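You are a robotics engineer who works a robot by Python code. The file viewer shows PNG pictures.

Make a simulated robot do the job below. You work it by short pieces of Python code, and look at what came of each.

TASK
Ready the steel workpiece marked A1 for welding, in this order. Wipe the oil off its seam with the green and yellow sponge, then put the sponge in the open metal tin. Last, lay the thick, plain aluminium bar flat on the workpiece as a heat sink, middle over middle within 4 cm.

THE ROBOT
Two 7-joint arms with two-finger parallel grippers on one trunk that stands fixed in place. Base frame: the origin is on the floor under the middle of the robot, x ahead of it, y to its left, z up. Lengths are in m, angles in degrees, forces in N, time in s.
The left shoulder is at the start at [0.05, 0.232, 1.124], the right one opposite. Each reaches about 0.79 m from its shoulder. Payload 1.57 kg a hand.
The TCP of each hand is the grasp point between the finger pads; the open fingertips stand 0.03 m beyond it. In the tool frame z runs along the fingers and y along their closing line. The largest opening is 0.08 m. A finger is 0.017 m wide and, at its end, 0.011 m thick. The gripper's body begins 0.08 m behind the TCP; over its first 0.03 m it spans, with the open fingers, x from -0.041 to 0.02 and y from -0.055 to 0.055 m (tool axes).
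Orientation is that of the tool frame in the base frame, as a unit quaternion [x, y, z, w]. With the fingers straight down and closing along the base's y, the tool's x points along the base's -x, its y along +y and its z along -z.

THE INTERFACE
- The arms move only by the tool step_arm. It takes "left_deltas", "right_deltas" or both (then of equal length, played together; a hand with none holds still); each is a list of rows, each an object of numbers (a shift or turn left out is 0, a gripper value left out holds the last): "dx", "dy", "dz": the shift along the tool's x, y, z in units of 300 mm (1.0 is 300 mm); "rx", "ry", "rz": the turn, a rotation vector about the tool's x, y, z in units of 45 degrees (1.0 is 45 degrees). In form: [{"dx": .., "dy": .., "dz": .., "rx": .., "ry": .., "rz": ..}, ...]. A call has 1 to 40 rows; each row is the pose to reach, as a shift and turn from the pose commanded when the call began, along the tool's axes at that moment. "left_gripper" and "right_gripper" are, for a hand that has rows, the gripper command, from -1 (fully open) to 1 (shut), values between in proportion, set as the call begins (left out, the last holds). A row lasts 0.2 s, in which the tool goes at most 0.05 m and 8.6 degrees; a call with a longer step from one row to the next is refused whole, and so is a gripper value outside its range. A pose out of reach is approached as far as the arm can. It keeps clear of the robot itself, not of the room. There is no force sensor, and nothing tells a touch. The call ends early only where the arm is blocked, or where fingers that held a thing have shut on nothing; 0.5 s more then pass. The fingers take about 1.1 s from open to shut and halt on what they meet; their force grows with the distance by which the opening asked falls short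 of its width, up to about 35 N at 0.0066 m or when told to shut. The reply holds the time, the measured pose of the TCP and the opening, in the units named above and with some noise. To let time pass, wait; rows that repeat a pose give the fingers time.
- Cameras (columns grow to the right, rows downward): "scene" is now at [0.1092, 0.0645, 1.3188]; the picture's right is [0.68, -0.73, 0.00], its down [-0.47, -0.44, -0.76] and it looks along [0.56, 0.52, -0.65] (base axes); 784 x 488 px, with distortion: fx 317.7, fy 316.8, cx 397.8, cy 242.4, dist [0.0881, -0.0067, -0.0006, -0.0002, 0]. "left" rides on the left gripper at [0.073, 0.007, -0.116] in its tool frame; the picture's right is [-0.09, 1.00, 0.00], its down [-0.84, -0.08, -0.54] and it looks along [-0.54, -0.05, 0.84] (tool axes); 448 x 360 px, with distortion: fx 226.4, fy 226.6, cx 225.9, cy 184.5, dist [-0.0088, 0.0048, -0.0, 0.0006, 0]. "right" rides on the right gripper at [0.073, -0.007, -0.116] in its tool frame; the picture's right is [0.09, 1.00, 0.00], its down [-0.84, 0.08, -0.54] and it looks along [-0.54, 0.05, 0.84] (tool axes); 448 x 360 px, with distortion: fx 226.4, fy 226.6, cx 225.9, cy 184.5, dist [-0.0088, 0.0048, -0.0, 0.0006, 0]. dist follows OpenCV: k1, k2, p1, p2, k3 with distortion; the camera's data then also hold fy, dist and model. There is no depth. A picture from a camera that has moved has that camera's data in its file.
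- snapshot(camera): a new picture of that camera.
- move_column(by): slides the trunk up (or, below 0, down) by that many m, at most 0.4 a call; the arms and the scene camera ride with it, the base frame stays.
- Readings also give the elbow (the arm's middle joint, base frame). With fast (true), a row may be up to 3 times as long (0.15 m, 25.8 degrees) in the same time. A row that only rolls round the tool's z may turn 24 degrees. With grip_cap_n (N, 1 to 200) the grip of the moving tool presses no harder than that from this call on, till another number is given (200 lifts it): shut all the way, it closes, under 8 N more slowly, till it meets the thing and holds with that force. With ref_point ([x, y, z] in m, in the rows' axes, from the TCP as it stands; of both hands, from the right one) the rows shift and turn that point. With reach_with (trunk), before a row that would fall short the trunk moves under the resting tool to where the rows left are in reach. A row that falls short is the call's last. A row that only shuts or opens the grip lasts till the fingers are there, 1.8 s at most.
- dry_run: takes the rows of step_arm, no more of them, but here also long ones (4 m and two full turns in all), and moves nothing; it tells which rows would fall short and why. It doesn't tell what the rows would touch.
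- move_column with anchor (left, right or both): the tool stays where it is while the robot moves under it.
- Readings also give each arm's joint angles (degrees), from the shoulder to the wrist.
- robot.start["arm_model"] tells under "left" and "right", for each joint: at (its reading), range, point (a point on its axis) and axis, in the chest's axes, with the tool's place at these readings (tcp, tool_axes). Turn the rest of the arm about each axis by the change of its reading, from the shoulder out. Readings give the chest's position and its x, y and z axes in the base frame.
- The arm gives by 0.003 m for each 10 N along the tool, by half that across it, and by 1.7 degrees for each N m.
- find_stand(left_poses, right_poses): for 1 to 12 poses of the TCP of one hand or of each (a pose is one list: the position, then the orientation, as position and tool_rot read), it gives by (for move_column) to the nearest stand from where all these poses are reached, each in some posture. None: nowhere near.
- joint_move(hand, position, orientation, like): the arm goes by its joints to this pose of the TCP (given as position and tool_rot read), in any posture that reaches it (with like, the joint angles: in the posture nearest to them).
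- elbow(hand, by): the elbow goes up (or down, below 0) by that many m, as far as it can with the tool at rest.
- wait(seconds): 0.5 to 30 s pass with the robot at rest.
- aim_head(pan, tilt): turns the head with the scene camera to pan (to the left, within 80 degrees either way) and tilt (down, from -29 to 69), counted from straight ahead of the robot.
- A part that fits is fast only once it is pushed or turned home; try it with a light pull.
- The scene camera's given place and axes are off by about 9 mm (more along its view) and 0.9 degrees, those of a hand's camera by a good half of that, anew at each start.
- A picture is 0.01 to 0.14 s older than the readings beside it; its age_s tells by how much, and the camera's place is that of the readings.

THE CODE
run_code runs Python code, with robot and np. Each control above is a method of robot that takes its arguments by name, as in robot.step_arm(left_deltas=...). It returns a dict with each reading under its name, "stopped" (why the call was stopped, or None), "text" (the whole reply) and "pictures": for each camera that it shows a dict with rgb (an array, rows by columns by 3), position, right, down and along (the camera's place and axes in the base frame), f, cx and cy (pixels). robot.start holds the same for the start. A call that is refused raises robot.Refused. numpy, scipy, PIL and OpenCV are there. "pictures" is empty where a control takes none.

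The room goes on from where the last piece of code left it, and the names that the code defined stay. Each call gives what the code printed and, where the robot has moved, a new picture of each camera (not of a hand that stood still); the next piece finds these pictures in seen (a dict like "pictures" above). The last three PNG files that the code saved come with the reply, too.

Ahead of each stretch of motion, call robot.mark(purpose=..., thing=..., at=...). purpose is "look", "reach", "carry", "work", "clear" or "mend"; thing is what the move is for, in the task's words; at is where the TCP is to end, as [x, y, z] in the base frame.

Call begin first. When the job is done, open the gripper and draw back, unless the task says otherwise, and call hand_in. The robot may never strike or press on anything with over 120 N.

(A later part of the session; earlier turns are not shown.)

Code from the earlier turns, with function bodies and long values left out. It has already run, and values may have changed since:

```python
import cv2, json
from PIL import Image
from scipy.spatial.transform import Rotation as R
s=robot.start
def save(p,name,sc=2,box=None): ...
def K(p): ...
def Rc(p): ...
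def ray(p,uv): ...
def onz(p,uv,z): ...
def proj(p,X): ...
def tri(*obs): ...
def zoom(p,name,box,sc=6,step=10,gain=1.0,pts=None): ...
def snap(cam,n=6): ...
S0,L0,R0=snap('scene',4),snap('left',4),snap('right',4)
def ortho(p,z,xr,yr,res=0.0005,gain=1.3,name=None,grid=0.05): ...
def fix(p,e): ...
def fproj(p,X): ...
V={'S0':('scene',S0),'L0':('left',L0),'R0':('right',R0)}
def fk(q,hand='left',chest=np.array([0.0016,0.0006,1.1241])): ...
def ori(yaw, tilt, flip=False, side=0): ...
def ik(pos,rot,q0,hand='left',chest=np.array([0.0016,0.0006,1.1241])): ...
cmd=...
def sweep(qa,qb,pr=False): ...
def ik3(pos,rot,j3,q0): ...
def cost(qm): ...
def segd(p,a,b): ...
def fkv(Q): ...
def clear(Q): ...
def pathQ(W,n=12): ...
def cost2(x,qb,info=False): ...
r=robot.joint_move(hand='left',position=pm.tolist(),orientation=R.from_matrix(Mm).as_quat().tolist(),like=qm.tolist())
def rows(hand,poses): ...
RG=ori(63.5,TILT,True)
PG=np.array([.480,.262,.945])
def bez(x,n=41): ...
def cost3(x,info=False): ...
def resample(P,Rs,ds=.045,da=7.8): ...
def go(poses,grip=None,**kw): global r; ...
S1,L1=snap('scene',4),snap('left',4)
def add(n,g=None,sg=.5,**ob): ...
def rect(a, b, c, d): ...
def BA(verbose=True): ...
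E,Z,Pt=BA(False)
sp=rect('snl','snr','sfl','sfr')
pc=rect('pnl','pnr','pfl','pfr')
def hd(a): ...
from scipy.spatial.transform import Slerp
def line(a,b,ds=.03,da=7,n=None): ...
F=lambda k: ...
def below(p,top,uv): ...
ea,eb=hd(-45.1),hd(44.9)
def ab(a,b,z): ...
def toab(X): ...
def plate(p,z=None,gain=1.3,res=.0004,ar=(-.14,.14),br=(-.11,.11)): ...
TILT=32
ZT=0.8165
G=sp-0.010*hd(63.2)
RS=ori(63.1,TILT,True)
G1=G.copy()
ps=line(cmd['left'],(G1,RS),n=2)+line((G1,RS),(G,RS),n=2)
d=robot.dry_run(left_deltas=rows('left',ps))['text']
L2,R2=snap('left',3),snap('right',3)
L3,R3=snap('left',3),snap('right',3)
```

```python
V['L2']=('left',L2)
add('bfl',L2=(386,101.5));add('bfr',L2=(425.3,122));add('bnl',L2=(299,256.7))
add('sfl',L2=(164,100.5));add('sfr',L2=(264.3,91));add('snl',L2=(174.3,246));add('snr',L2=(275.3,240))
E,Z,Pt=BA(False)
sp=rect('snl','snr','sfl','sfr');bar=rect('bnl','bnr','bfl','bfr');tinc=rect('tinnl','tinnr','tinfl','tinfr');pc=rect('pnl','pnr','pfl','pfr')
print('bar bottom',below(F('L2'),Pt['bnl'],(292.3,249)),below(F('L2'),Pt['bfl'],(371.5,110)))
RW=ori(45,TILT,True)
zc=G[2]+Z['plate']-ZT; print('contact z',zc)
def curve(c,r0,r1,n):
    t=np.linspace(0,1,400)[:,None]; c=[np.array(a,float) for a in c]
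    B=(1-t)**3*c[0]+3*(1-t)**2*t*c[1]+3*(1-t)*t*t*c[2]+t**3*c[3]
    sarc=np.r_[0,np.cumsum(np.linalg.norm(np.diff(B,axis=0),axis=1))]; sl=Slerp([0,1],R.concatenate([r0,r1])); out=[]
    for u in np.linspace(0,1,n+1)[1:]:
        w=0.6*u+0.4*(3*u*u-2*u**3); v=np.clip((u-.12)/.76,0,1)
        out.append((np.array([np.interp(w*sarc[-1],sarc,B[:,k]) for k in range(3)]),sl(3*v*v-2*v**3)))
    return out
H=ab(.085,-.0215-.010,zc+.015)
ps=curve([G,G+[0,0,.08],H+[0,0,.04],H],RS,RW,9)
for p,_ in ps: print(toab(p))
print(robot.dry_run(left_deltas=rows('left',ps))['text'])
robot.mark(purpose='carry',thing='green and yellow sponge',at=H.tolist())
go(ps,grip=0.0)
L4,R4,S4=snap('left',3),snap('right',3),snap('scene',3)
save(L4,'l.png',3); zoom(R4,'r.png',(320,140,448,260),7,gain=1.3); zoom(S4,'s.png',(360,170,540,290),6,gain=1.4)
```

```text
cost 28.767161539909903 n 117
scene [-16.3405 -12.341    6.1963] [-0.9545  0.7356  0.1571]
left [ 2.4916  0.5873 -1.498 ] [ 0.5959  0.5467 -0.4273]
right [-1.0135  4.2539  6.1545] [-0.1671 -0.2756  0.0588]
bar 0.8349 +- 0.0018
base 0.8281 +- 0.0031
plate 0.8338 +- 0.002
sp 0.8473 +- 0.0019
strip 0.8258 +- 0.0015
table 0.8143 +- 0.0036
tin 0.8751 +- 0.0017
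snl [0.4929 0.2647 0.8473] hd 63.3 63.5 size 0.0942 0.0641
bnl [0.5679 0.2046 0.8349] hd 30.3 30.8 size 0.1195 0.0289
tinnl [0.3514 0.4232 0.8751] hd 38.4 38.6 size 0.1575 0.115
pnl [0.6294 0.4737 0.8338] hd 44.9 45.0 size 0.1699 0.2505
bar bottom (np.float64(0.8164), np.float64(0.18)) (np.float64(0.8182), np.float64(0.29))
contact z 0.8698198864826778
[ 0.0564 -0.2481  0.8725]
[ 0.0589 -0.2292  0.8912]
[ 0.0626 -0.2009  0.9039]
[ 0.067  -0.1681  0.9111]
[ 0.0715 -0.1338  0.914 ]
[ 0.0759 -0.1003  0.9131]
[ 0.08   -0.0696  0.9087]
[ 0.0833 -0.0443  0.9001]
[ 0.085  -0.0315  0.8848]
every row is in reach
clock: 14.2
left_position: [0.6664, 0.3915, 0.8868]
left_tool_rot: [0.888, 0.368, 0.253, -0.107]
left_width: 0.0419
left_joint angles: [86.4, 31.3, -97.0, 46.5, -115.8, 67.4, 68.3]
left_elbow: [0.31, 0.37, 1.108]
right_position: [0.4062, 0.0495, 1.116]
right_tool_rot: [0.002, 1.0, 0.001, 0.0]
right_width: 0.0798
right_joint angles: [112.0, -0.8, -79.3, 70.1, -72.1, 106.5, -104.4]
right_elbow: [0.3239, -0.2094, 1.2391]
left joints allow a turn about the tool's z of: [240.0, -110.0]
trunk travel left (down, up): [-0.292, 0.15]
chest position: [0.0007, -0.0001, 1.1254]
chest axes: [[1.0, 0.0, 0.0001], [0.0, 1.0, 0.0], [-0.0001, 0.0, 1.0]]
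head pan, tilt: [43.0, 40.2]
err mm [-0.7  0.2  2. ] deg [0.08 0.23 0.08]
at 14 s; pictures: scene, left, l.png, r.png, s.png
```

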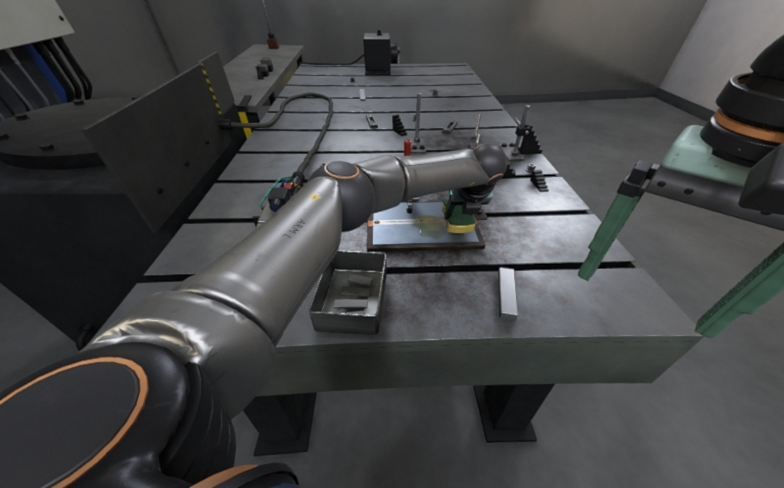

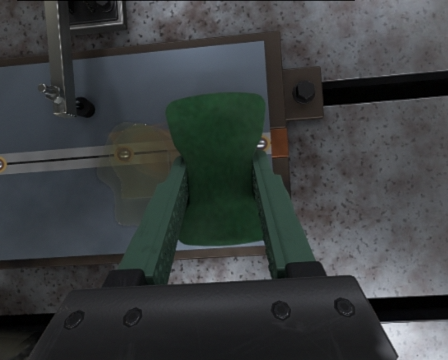

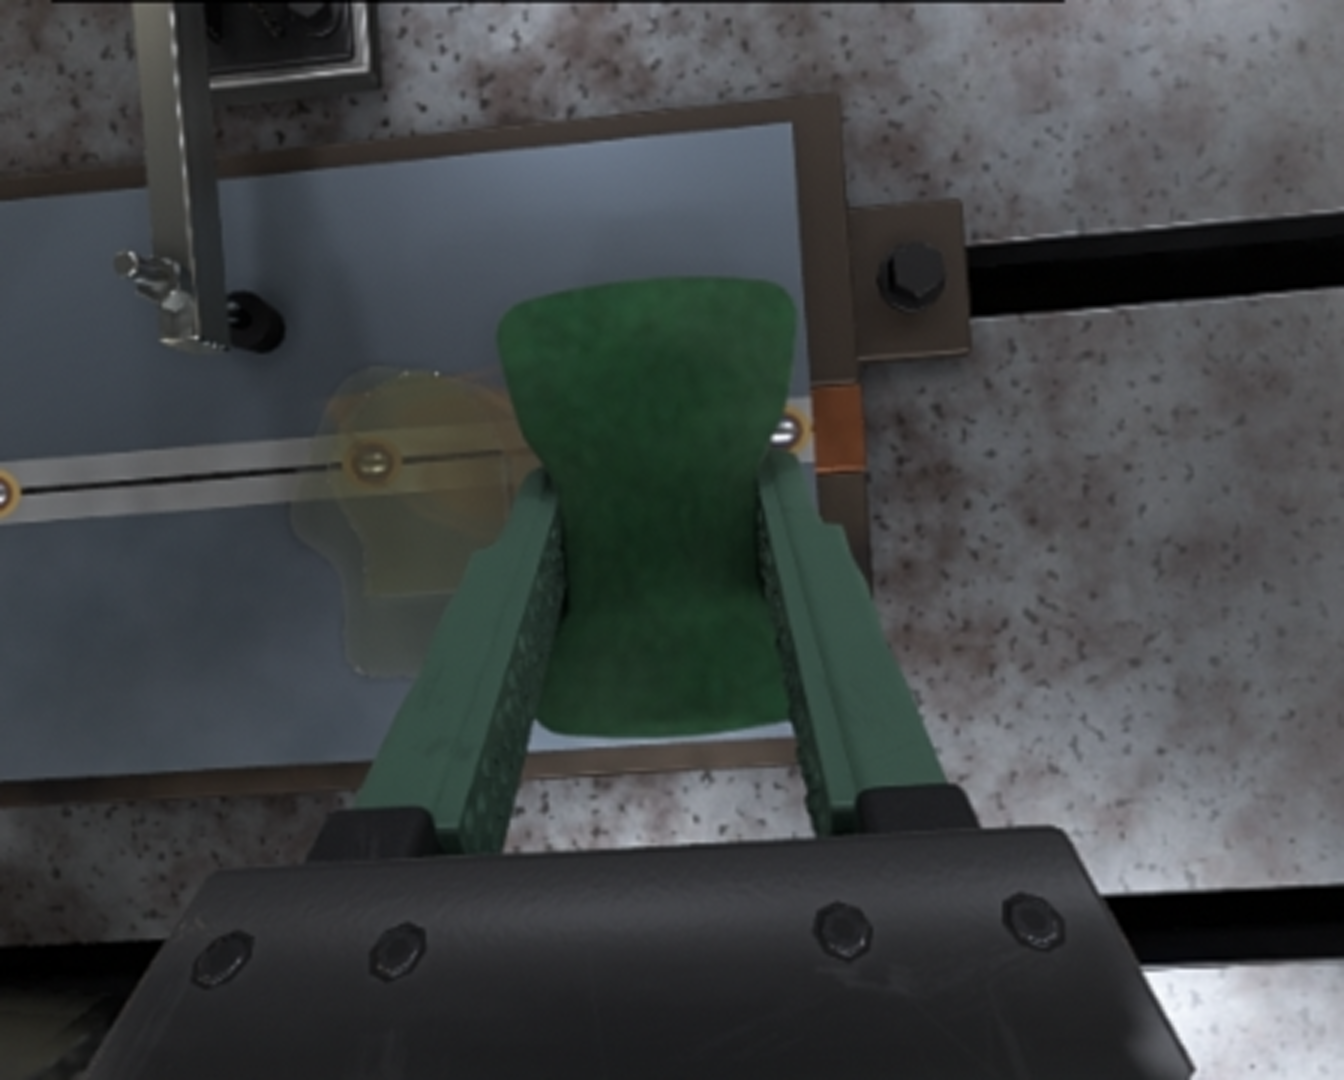

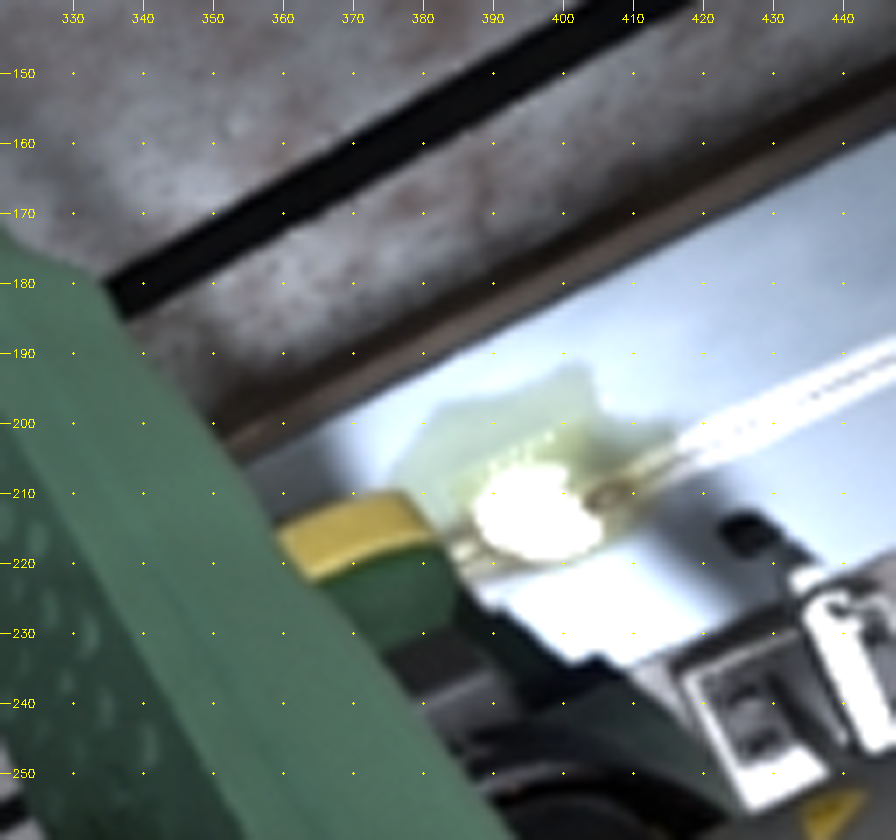

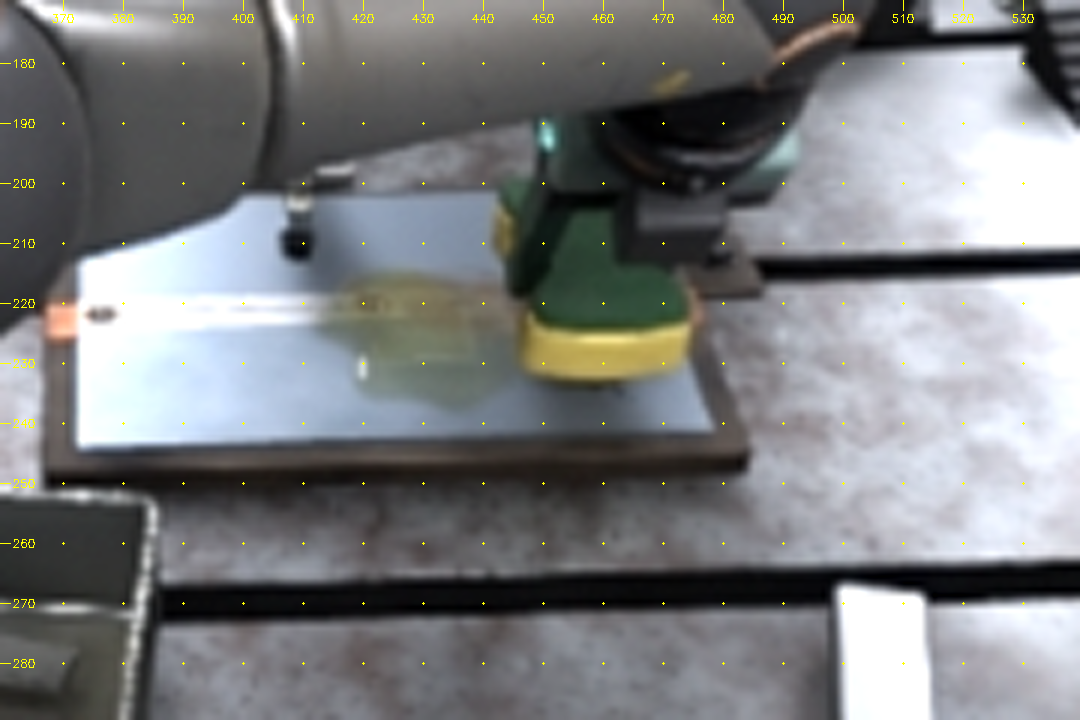

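```python
V['L4']=('left',L4);V['S4']=('scene',S4);V['R4']=('right',R4)
u3=lambda x,y:(x/3-.333,y/3-.333)
add('pfr',L4=u3(792,122));add('tm',L4=u3(374,462));add('tr',L4=u3(786,431))
E,Z,Pt=BA(False); pc=rect('pnl','pnr','pfl','pfr')
p=F('L4')
print('sponge front',[toab(onz(p,u3(*a),r['left_position'][2]-.007)) for a in((500,330),(660,279),(795,300),(650,736))])
print('foot',[toab(onz(p,u3(*a),Z['plate'])) for a in((262,353),(286,329))])
print('arm end',toab(tri((p,u3(182,346)),(F('L0'),(249.5,229)))[0]),'spindle top',toab(tri((p,u3(126,264)),(F('L0'),(251.7,233.7)))[0]))
print('oil',[toab(onz(p,u3(*a),Z['plate']))[:2] for a in((380,366),(440,371),(330,395),(292,510),(352,670))])
print('tcp',toab(np.array(r['left_position'])),toab(cmd['left'][0]))
Image.fromarray(plate(p,gain=1.8,res=.00025)).save('o.png')
```

```text
cost 31.3479339483149 n 123
scene [-13.825  -12.2384   5.0784] [-0.917   0.4718 -0.0211]
left [ 2.6044  0.487  -1.9105] [ 0.6189  0.5683 -0.6658]
right [-1.8319  5.0639  5.9547] [-0.2127 -0.1051 -0.139 ]
bar 0.8356 +- 0.0018
base 0.8288 +- 0.003
plate 0.835 +- 0.0017
sp 0.8479 +- 0.0019
strip 0.8262 +- 0.0015
table 0.8156 +- 0.0035
tin 0.8754 +- 0.0017
pnl [0.6282 0.4747 0.835 ] hd 45.4 45.4 size 0.1701 0.2498
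sponge front [array([0.0512, 0.0199, 0.8798]), array([0.0865, 0.028 , 0.8798]), array([0.1149, 0.0213, 0.8798]), array([ 0.0781, -0.0698,  0.8798])]
foot [array([-0.0315,  0.0342,  0.835 ]), array([-0.0239,  0.0405,  0.835 ])]
arm end [-0.0311  0.0297  0.8688] spindle top [-0.0308  0.0402  0.8808]
oil [array([0.003 , 0.0278]), array([0.0203, 0.025 ]), array([-0.0122,  0.0206]), array([-0.0257, -0.0115]), array([-0.0112, -0.0586])]
tcp [ 0.0859 -0.0317  0.8868] [ 0.0866 -0.0313  0.8848]
at 14 s; pictures: o.png
```

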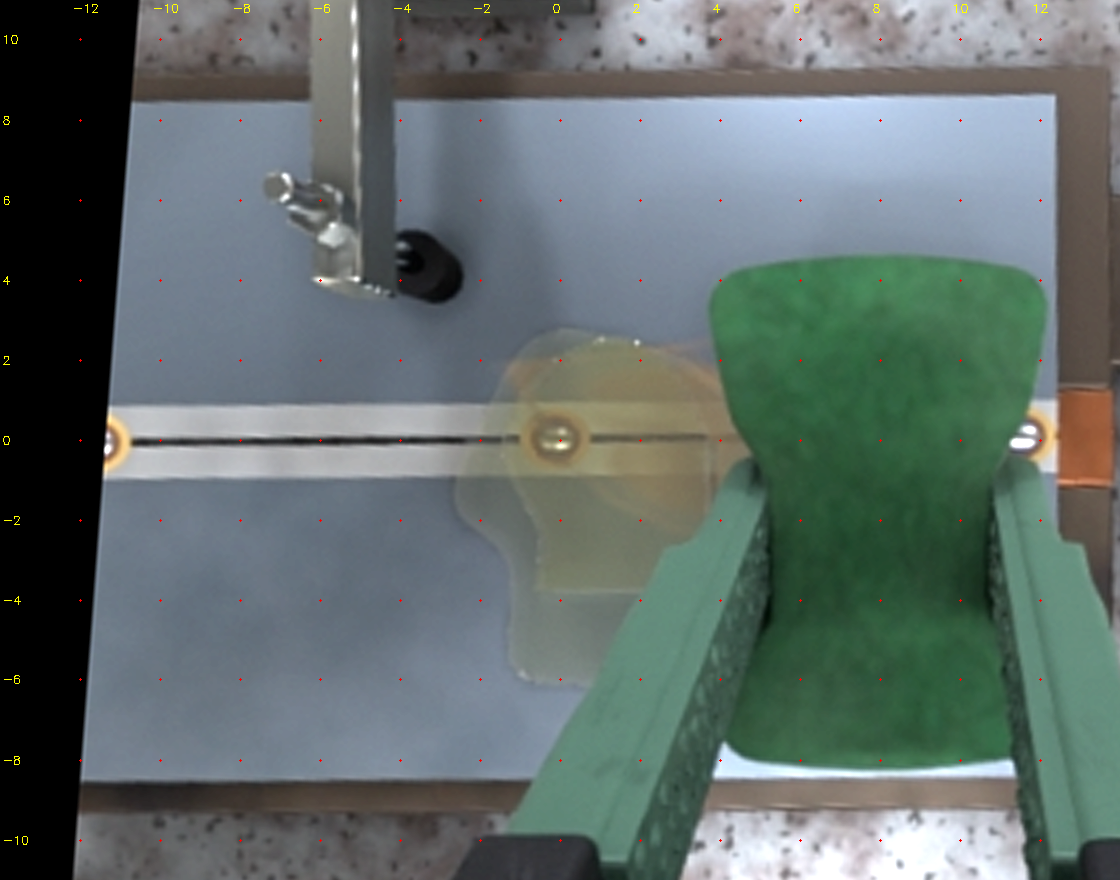

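```python
ea,eb=hd(-44.7),hd(45.3)
def poly(pts,rot,ds):
    pts=np.array(pts); c=np.r_[0,np.cumsum(np.linalg.norm(np.diff(pts,axis=0),axis=1))]; n=int(np.ceil(c[-1]/ds))
    return [(np.array([np.interp(v,c,pts[:,k]) for k in range(3)]),rot) for v in np.linspace(0,c[-1],n+1)[1:]]
zw=0.8667
ps=[(ab(.085,-.034,.874),RW),(ab(.080,-.035,zw),RW)]
ps+=poly([ab(.080,-.035,zw),ab(-.035,-.035,zw)],RW,.012)
ps+=poly([ab(-.035,-.035,zw),ab(-.002,-.033,zw),ab(.008,-.028,zw),ab(.014,-.020,zw),ab(.025,-.017,zw),ab(.080,-.017,zw)],RW,.012)
print(len(ps),robot.dry_run(left_deltas=rows('left',ps))['text'])
robot.mark(purpose='work',thing='oil on the seam of workpiece A1',at=ps[-1][0].tolist())
go(ps)
L5,R5,S5=snap('left',3),snap('right',3),snap('scene',3)
Image.fromarray(plate(fix(L5,E['left']),gain=1.8,res=.00025)).save('o.png'); zoom(R5,'r.png',(320,140,448,260),7,gain=1.1); zoom(S5,'s.png',(360,170,540,290),6,gain=1.3)
```

```text
23 every row is in reach
clock: 19.2
left_position: [0.6716, 0.4075, 0.8681]
left_tool_rot: [0.888, 0.369, 0.252, -0.108]
left_width: 0.0421
left_joint angles: [84.4, 29.3, -97.3, 39.8, -114.6, 63.9, 64.9]
left_elbow: [0.3176, 0.3612, 1.0962]
right_position: [0.4058, 0.0495, 1.1161]
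right_tool_rot: [0.001, 1.0, 0.001, 0.001]
right_width: 0.0798
right_joint angles: [112.1, -0.8, -79.2, 70.0, -72.1, 106.6, -104.4]
right_elbow: [0.3239, -0.2094, 1.2391]
left joints allow a turn about the tool's z of: [240.0, -110.0]
trunk travel left (down, up): [-0.292, 0.15]
chest position: [-0.0007, -0.0009, 1.1238]
chest axes: [[1.0, 0.0, 0.0004], [0.0, 1.0, 0.0001], [-0.0004, -0.0001, 1.0]]
head pan, tilt: [43.0, 40.2]
err mm [-1.5  1.1  1.4] deg [0.11 0.36 0.23]
at 19 s; pictures: scene, left, o.png, r.png, s.png
```

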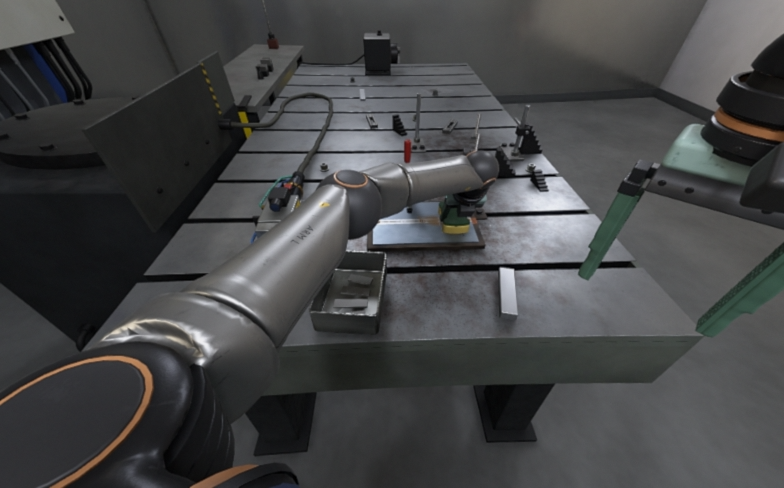

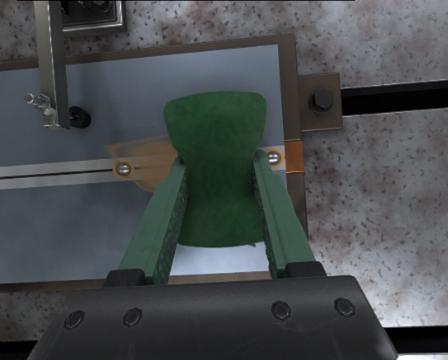

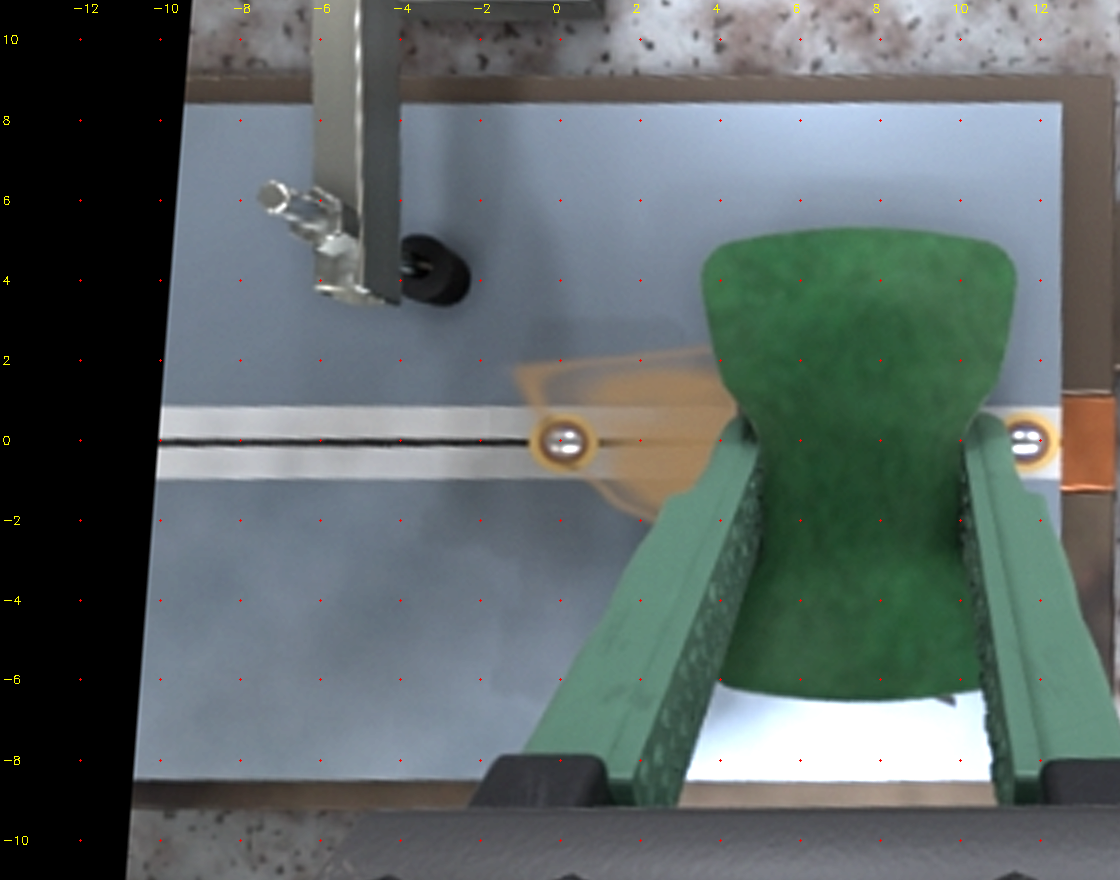

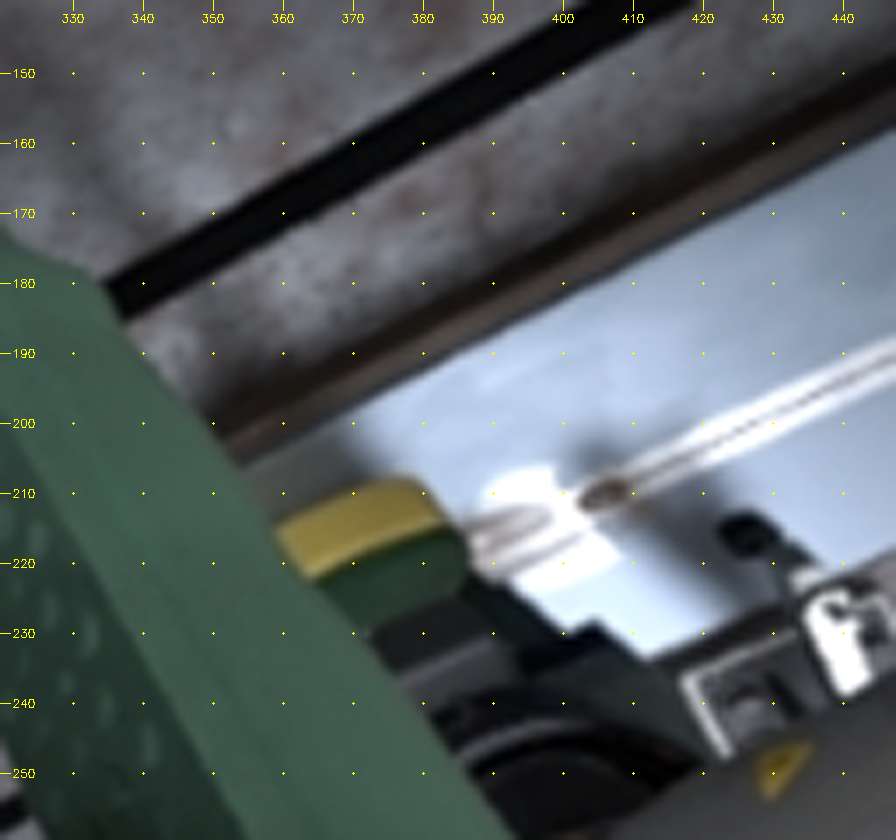

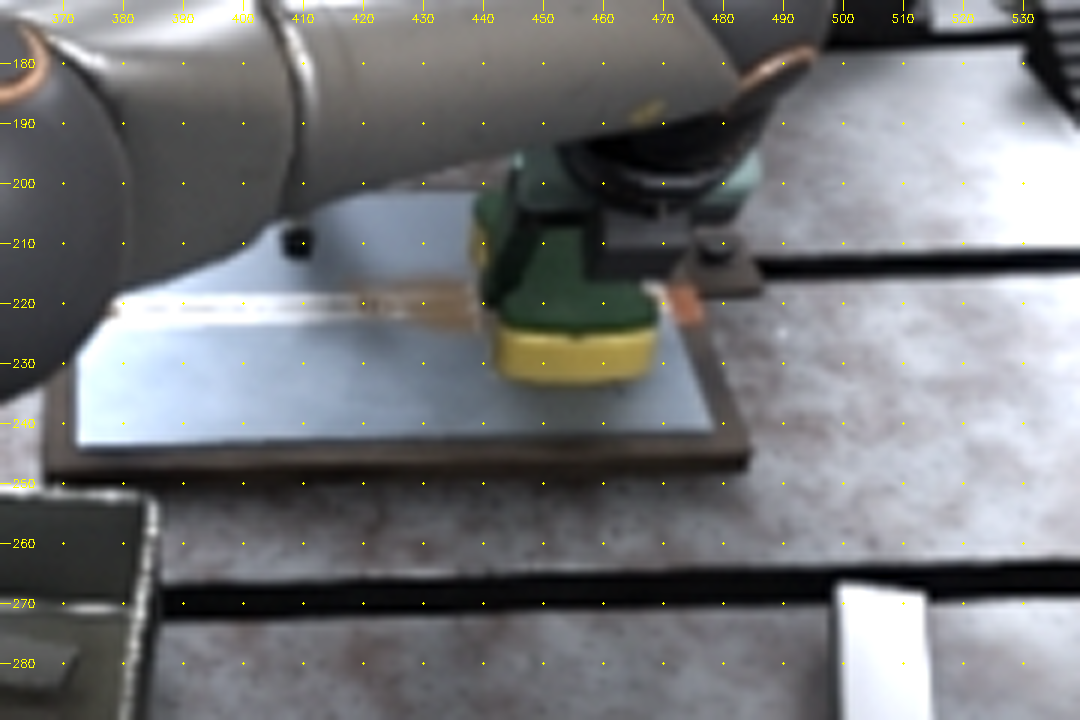

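```python
zw=0.8652
Rt=ab(.078,-.019,zw); fw=[Rt,ab(.028,-.019,zw),ab(.015,-.024,zw),ab(.004,-.033,zw),ab(-.008,-.035,zw)]
ps=[]
for i in range(2): ps+=poly(fw,RW,.016)+poly(fw[::-1],RW,.016)
print(len(ps),robot.dry_run(left_deltas=rows('left',ps))['text'])
robot.mark(purpose='work',thing='oil on the seam of workpiece A1',at=ps[-1][0].tolist())
go(ps)
L6,S6=snap('left',3),snap('scene',3)
def cmpv(ps_,name='o.png',ar=(-.04,.12),br=(-.07,.05)):
    Image.fromarray(np.vstack([plate(fix(p,E['left']),gain=1.8,res=.00025,ar=ar,br=br) for p in ps_])).save(name)
def probe(p,cam='left',pts=((-.008,.016),(.02,.012),(.03,.013),(.02,-.012),(.02,.004),(.02,.021),(.01,.04),(-.02,.004))):
    q=fix(p,E[cam]); im=cv2.GaussianBlur(p['rgb'].astype(np.float32),(0,0),.8)
    return [tuple(int(v) for v in cv2.getRectSubPix(im,(1,1),tuple(map(float,fproj(q,ab(a,b,Z['plate']))[0])))[0,0]) for a,b in pts]
cmpv([L5,L6]);print(probe(L5));print(probe(L6))
```

```text
24 every row is in reach
clock: 24.4
left_position: [0.6688, 0.4067, 0.8678]
left_tool_rot: [0.888, 0.369, 0.252, -0.108]
left_width: 0.0421
left_joint angles: [83.8, 30.3, -96.6, 41.7, -115.8, 64.2, 65.8]
left_elbow: [0.3137, 0.3633, 1.098]
right_position: [0.4059, 0.0495, 1.1162]
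right_tool_rot: [0.002, 1.0, 0.001, 0.001]
right_width: 0.0798
right_joint angles: [111.8, -0.7, -79.4, 70.3, -72.2, 106.3, -104.3]
right_elbow: [0.3243, -0.2073, 1.2385]
left joints allow a turn about the tool's z of: [240.0, -110.0]
trunk travel left (down, up): [-0.292, 0.15]
chest position: [-0.0, -0.0005, 1.1271]
chest axes: [[1.0, 0.0, 0.0004], [0.0, 1.0, 0.0001], [-0.0004, -0.0001, 1.0]]
head pan, tilt: [43.0, 40.2]
err mm [-1.5  0.3  2.6] deg [0.11 0.36 0.23]
[(78, 66, 54), (84, 71, 54), (86, 71, 53), (81, 67, 52), (89, 76, 62), (71, 68, 65), (63, 70, 78), (93, 93, 95)]
[(73, 63, 54), (83, 69, 53), (83, 69, 51), (80, 66, 50), (87, 75, 63), (64, 65, 66), (63, 69, 78), (89, 90, 90)]
at 24 s; pictures: scene, left, o.png
```

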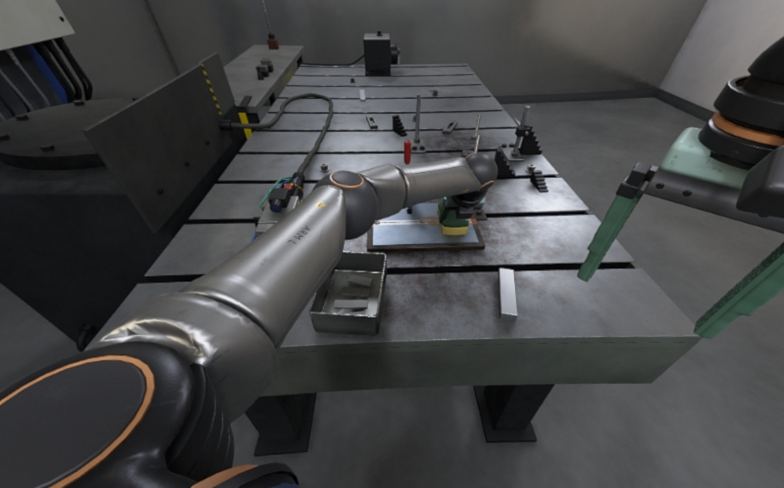

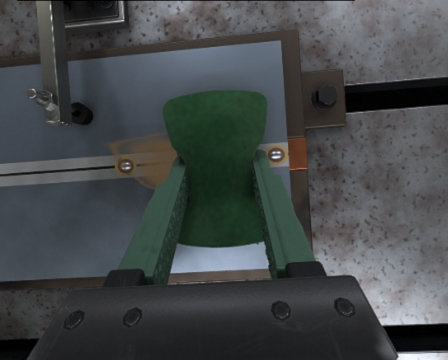

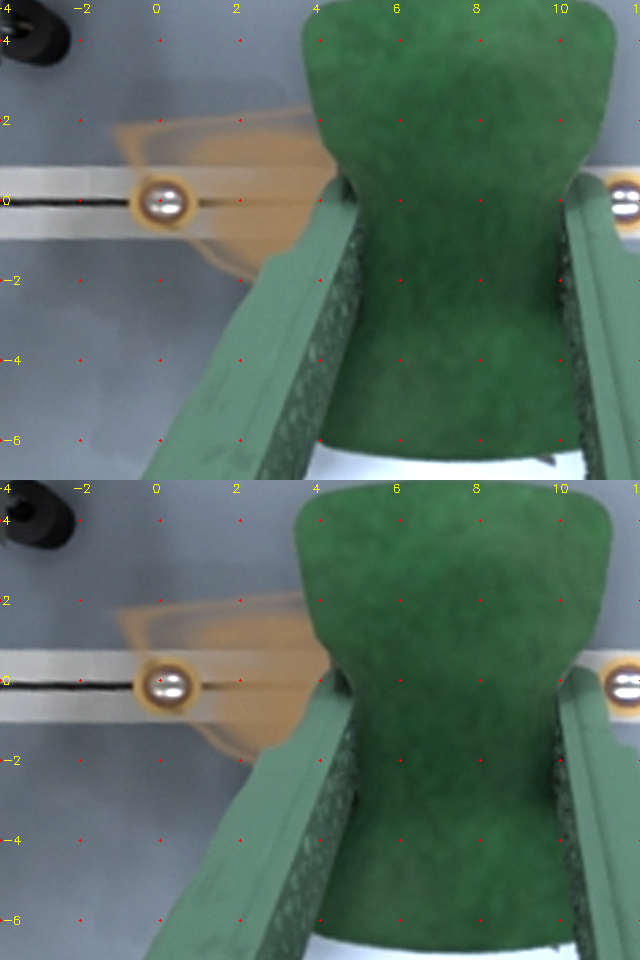

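```python
Mc=R.from_quat(s['left_tool_rot']).inv()*R.from_matrix(Rc(L0))
offc=R.from_quat(s['left_tool_rot']).inv().apply(L0['position']-np.array(s['left_position']));print(offc)
def tcp_of(p):
    rot=R.from_matrix(Rc(p))*Mc.inv(); return p['position']-rot.apply(offc),rot
for n,p,c,rr in (('L1',L1,PG,RG),('L2',L2,G,RS),('L3',L3,G,RS),('L4',L4,H,RW),('L5',L5,ab(.08,-.017,.8667),RW),('L6',L6,cmd['left'][0],RW)):
    t,rot=tcp_of(p); print(n,t,((t-c)*1000).round(1),np.degrees((rot*rr.inv()).as_rotvec()).round(2))
ims=[]
for p in (L4,L5,L6):
    im=np.clip(p['rgb'][80:260,150:280]*2.0,0,255).astype(np.uint8); ims.append(cv2.resize(im,None,fx=4,fy=4,interpolation=cv2.INTER_CUBIC))
    g=p['rgb'].astype(float); gm=(g[...,1]-(g[...,0]+g[...,2])/2)/(g.sum(2)+1)>0.09
    print('rows',np.where(gm[80:258,218])[0][[0,-1]]+80,'cols',np.where(gm[110,140:290])[0][[0,-1]]+140)
Image.fromarray(np.hstack(ims)).save('l.png')
Image.fromarray(np.vstack([plate(fix(p,E['left']),gain=2.4,res=.00015,ar=(-.03,.11),br=(-.03,.03)) for p in (L4,L6)]+[plate(fix(L0,E['left']),gain=1.4,res=.00015,ar=(-.03,.11),br=(-.03,.03))])).save('o.png')
zoom(S6,'s.png',(405,195,495,250),12,gain=1.5)
```

```text
[ 0.0741  0.0076 -0.1172]
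L1 [0.4799 0.2628 0.9434] [-0.1  0.8 -1.6] [ 0.23 -0.08  0.08]
L2 [0.4879 0.2571 0.8511] [-1.3  1.8 -1.4] [ 0.24 -0.01  0.09]
L3 [0.4875 0.2565 0.8515] [-1.7  1.1 -1. ] [ 0.13 -0.11  0.11]
L4 [0.6647 0.3949 0.8851] [-2.4  3.7  0.2] [ 0.05  0.22 -0.06]
L5 [0.6703 0.4086 0.8663] [-2.8  2.2 -0.4] [0.27 0.2  0.15]
L6 [0.667  0.4074 0.8656] [-3.3  1.1  0.4] [0.14 0.09 0.09]
rows [ 93 244] cols [166 264]
rows [ 92 246] cols [164 265]
rows [ 91 245] cols [163 265]
at 24 s; pictures: l.png, o.png, s.png
```

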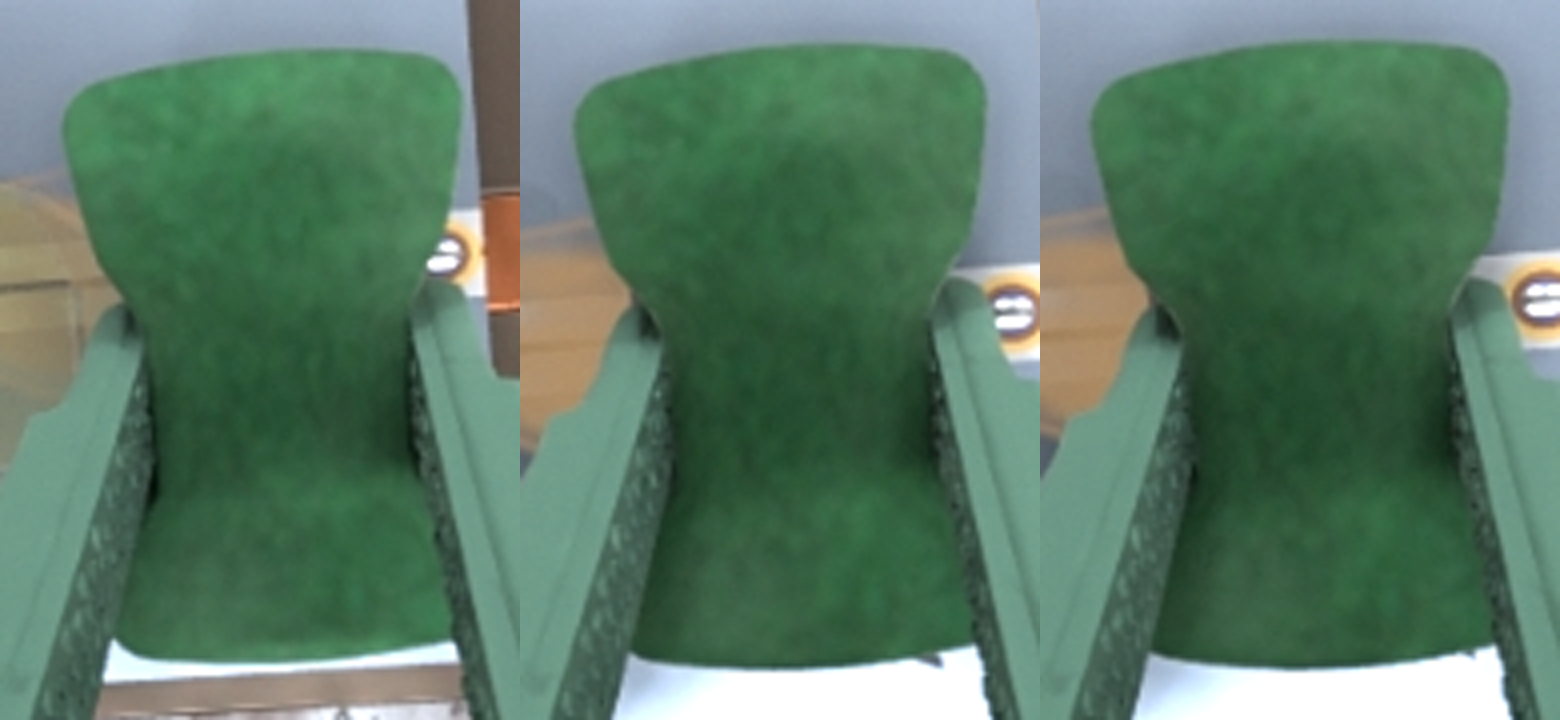

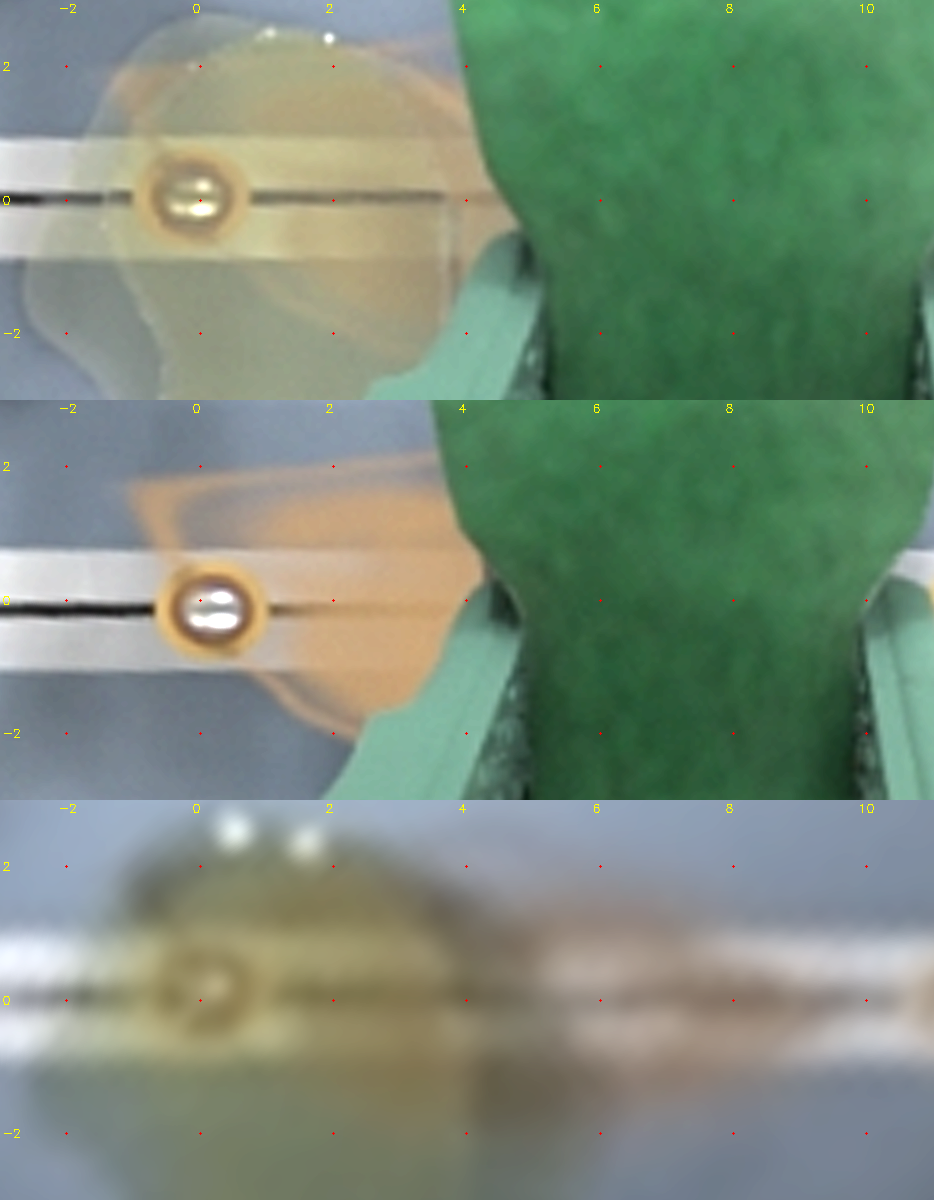

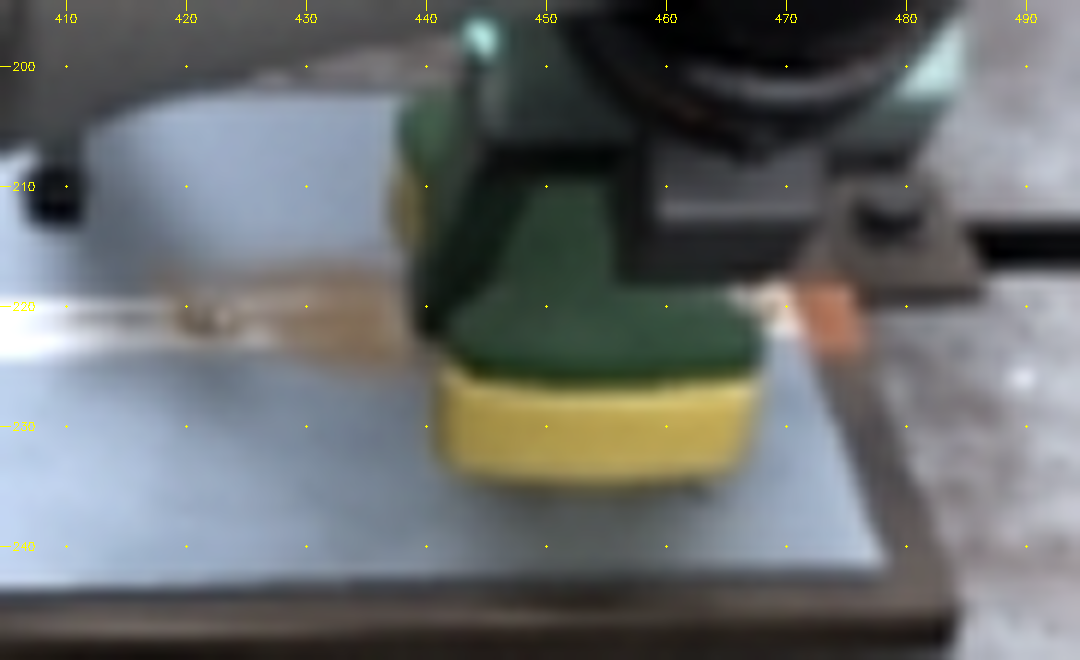

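```python
c0=cmd['left'][0].copy(); c1=c0.copy(); c1[2]=0.8752
robot.mark(purpose='work',thing='green and yellow sponge',at=c1.tolist())
go([(c0,RW),(c1,RW)],grip=-0.7)
L7=snap('left',2)
go([(c1,RW)],grip=1,grip_cap_n=25)
L8=snap('left',2)
c2=c0.copy(); c2[2]=0.8645
go([((c1+c2)/2,RW),(c2,RW)])
L9,S9=snap('left',2),snap('scene',3)
def spv(ps_):
    ims=[]
    for p in ps_:
        im=np.clip(p['rgb'][70:270,150:290]*2.0,0,255).astype(np.uint8); ims.append(cv2.resize(im,None,fx=3.5,fy=3.5,interpolation=cv2.INTER_CUBIC))
        g=p['rgb'].astype(float); gm=(g[...,1]-(g[...,0]+g[...,2])/2)/(g.sum(2)+1)>0.09
        print('rows',np.where(gm[60:270,218])[0][[0,-1]]+60,'cols',np.where(gm[110,140:290])[0][[0,-1]]+140,tcp_of(p)[0],np.degrees((tcp_of(p)[1]*RW.inv()).as_rotvec()).round(2))
    Image.fromarray(np.hstack(ims)).save('l.png')
spv([L7,L8,L9]); zoom(S9,'s.png',(405,195,495,250),12,gain=1.5)
```

```text
clock: 25.7
left_position: [0.6691, 0.4068, 0.8775]
left_tool_rot: [0.888, 0.37, 0.254, -0.103]
left_width: 0.0679
left_joint angles: [84.7, 31.0, -96.3, 42.8, -115.6, 64.8, 65.9]
left_elbow: [0.3099, 0.3672, 1.101]
right_position: [0.4062, 0.0496, 1.116]
right_tool_rot: [0.002, 1.0, 0.001, 0.0]
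right_width: 0.0798
right_joint angles: [111.8, -0.7, -79.4, 70.3, -72.2, 106.3, -104.3]
right_elbow: [0.3243, -0.2073, 1.2385]
left joints allow a turn about the tool's z of: [240.0, -110.0]
trunk travel left (down, up): [-0.292, 0.15]
chest position: [0.0004, -0.0004, 1.1271]
chest axes: [[1.0, 0.0, -0.0001], [0.0, 1.0, 0.0], [0.0001, 0.0, 1.0]]
head pan, tilt: [43.0, 40.2]
err mm [-1.2  0.4  2.3] deg [-0.34 -0.07  0.16]
clock: 28.0
left_position: [0.6696, 0.4066, 0.8784]
left_tool_rot: [0.887, 0.37, 0.257, -0.106]
left_width: 0.0231
left_joint angles: [85.0, 31.1, -96.4, 43.3, -116.0, 65.0, 66.2]
left_elbow: [0.3092, 0.3698, 1.0989]
right_position: [0.4058, 0.0493, 1.1161]
right_tool_rot: [0.002, 1.0, 0.001, 0.001]
right_width: 0.0798
right_joint angles: [111.8, -0.7, -79.4, 70.3, -72.2, 106.3, -104.2]
right_elbow: [0.3243, -0.2073, 1.2385]
left joints allow a turn about the tool's z of: [240.0, -110.0]
trunk travel left (down, up): [-0.292, 0.15]
chest position: [-0.0001, -0.0006, 1.1271]
chest axes: [[1.0, 0.0, 0.0005], [0.0, 1.0, 0.0003], [-0.0005, -0.0003, 1.0]]
head pan, tilt: [43.0, 40.2]
err mm [-0.7  0.2  3.2] deg [ 0.1  -0.27  0.25]
clock: 28.9
left_position: [0.671, 0.4072, 0.8743]
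left_tool_rot: [0.886, 0.368, 0.262, -0.106]
left_width: 0.0215
left_joint angles: [84.2, 30.7, -96.4, 42.6, -116.6, 63.9, 66.7]
left_elbow: [0.3111, 0.3664, 1.098]
right_position: [0.4053, 0.0492, 1.1149]
right_tool_rot: [0.001, 1.0, 0.001, 0.001]
right_width: 0.0798
right_joint angles: [111.8, -0.7, -79.4, 70.4, -72.2, 106.3, -104.2]
right_elbow: [0.3243, -0.2073, 1.2385]
left joints allow a turn about the tool's z of: [240.0, -110.0]
trunk travel left (down, up): [-0.292, 0.15]
chest position: [-0.0009, -0.0011, 1.1269]
chest axes: [[1.0, 0.0, 0.0017], [0.0, 1.0, 0.001], [-0.0017, -0.001, 1.0]]
head pan, tilt: [43.0, 40.2]
err mm [0.7 0.8 9.8] deg [ 0.38 -0.79  0.03]
rows [100 240] cols [169 263] [0.6697 0.4087 0.8744] [-0.13 -0.16  0.05]
rows [ 96 242] cols [174 260] [0.6694 0.4081 0.8775] [ 0.25 -0.42 -0.04]
rows [ 95 244] cols [173 261] [0.6696 0.407  0.872 ] [ 0.38 -0.85  0.03]
at 29 s; pictures: scene, left, l.png, s.png
```

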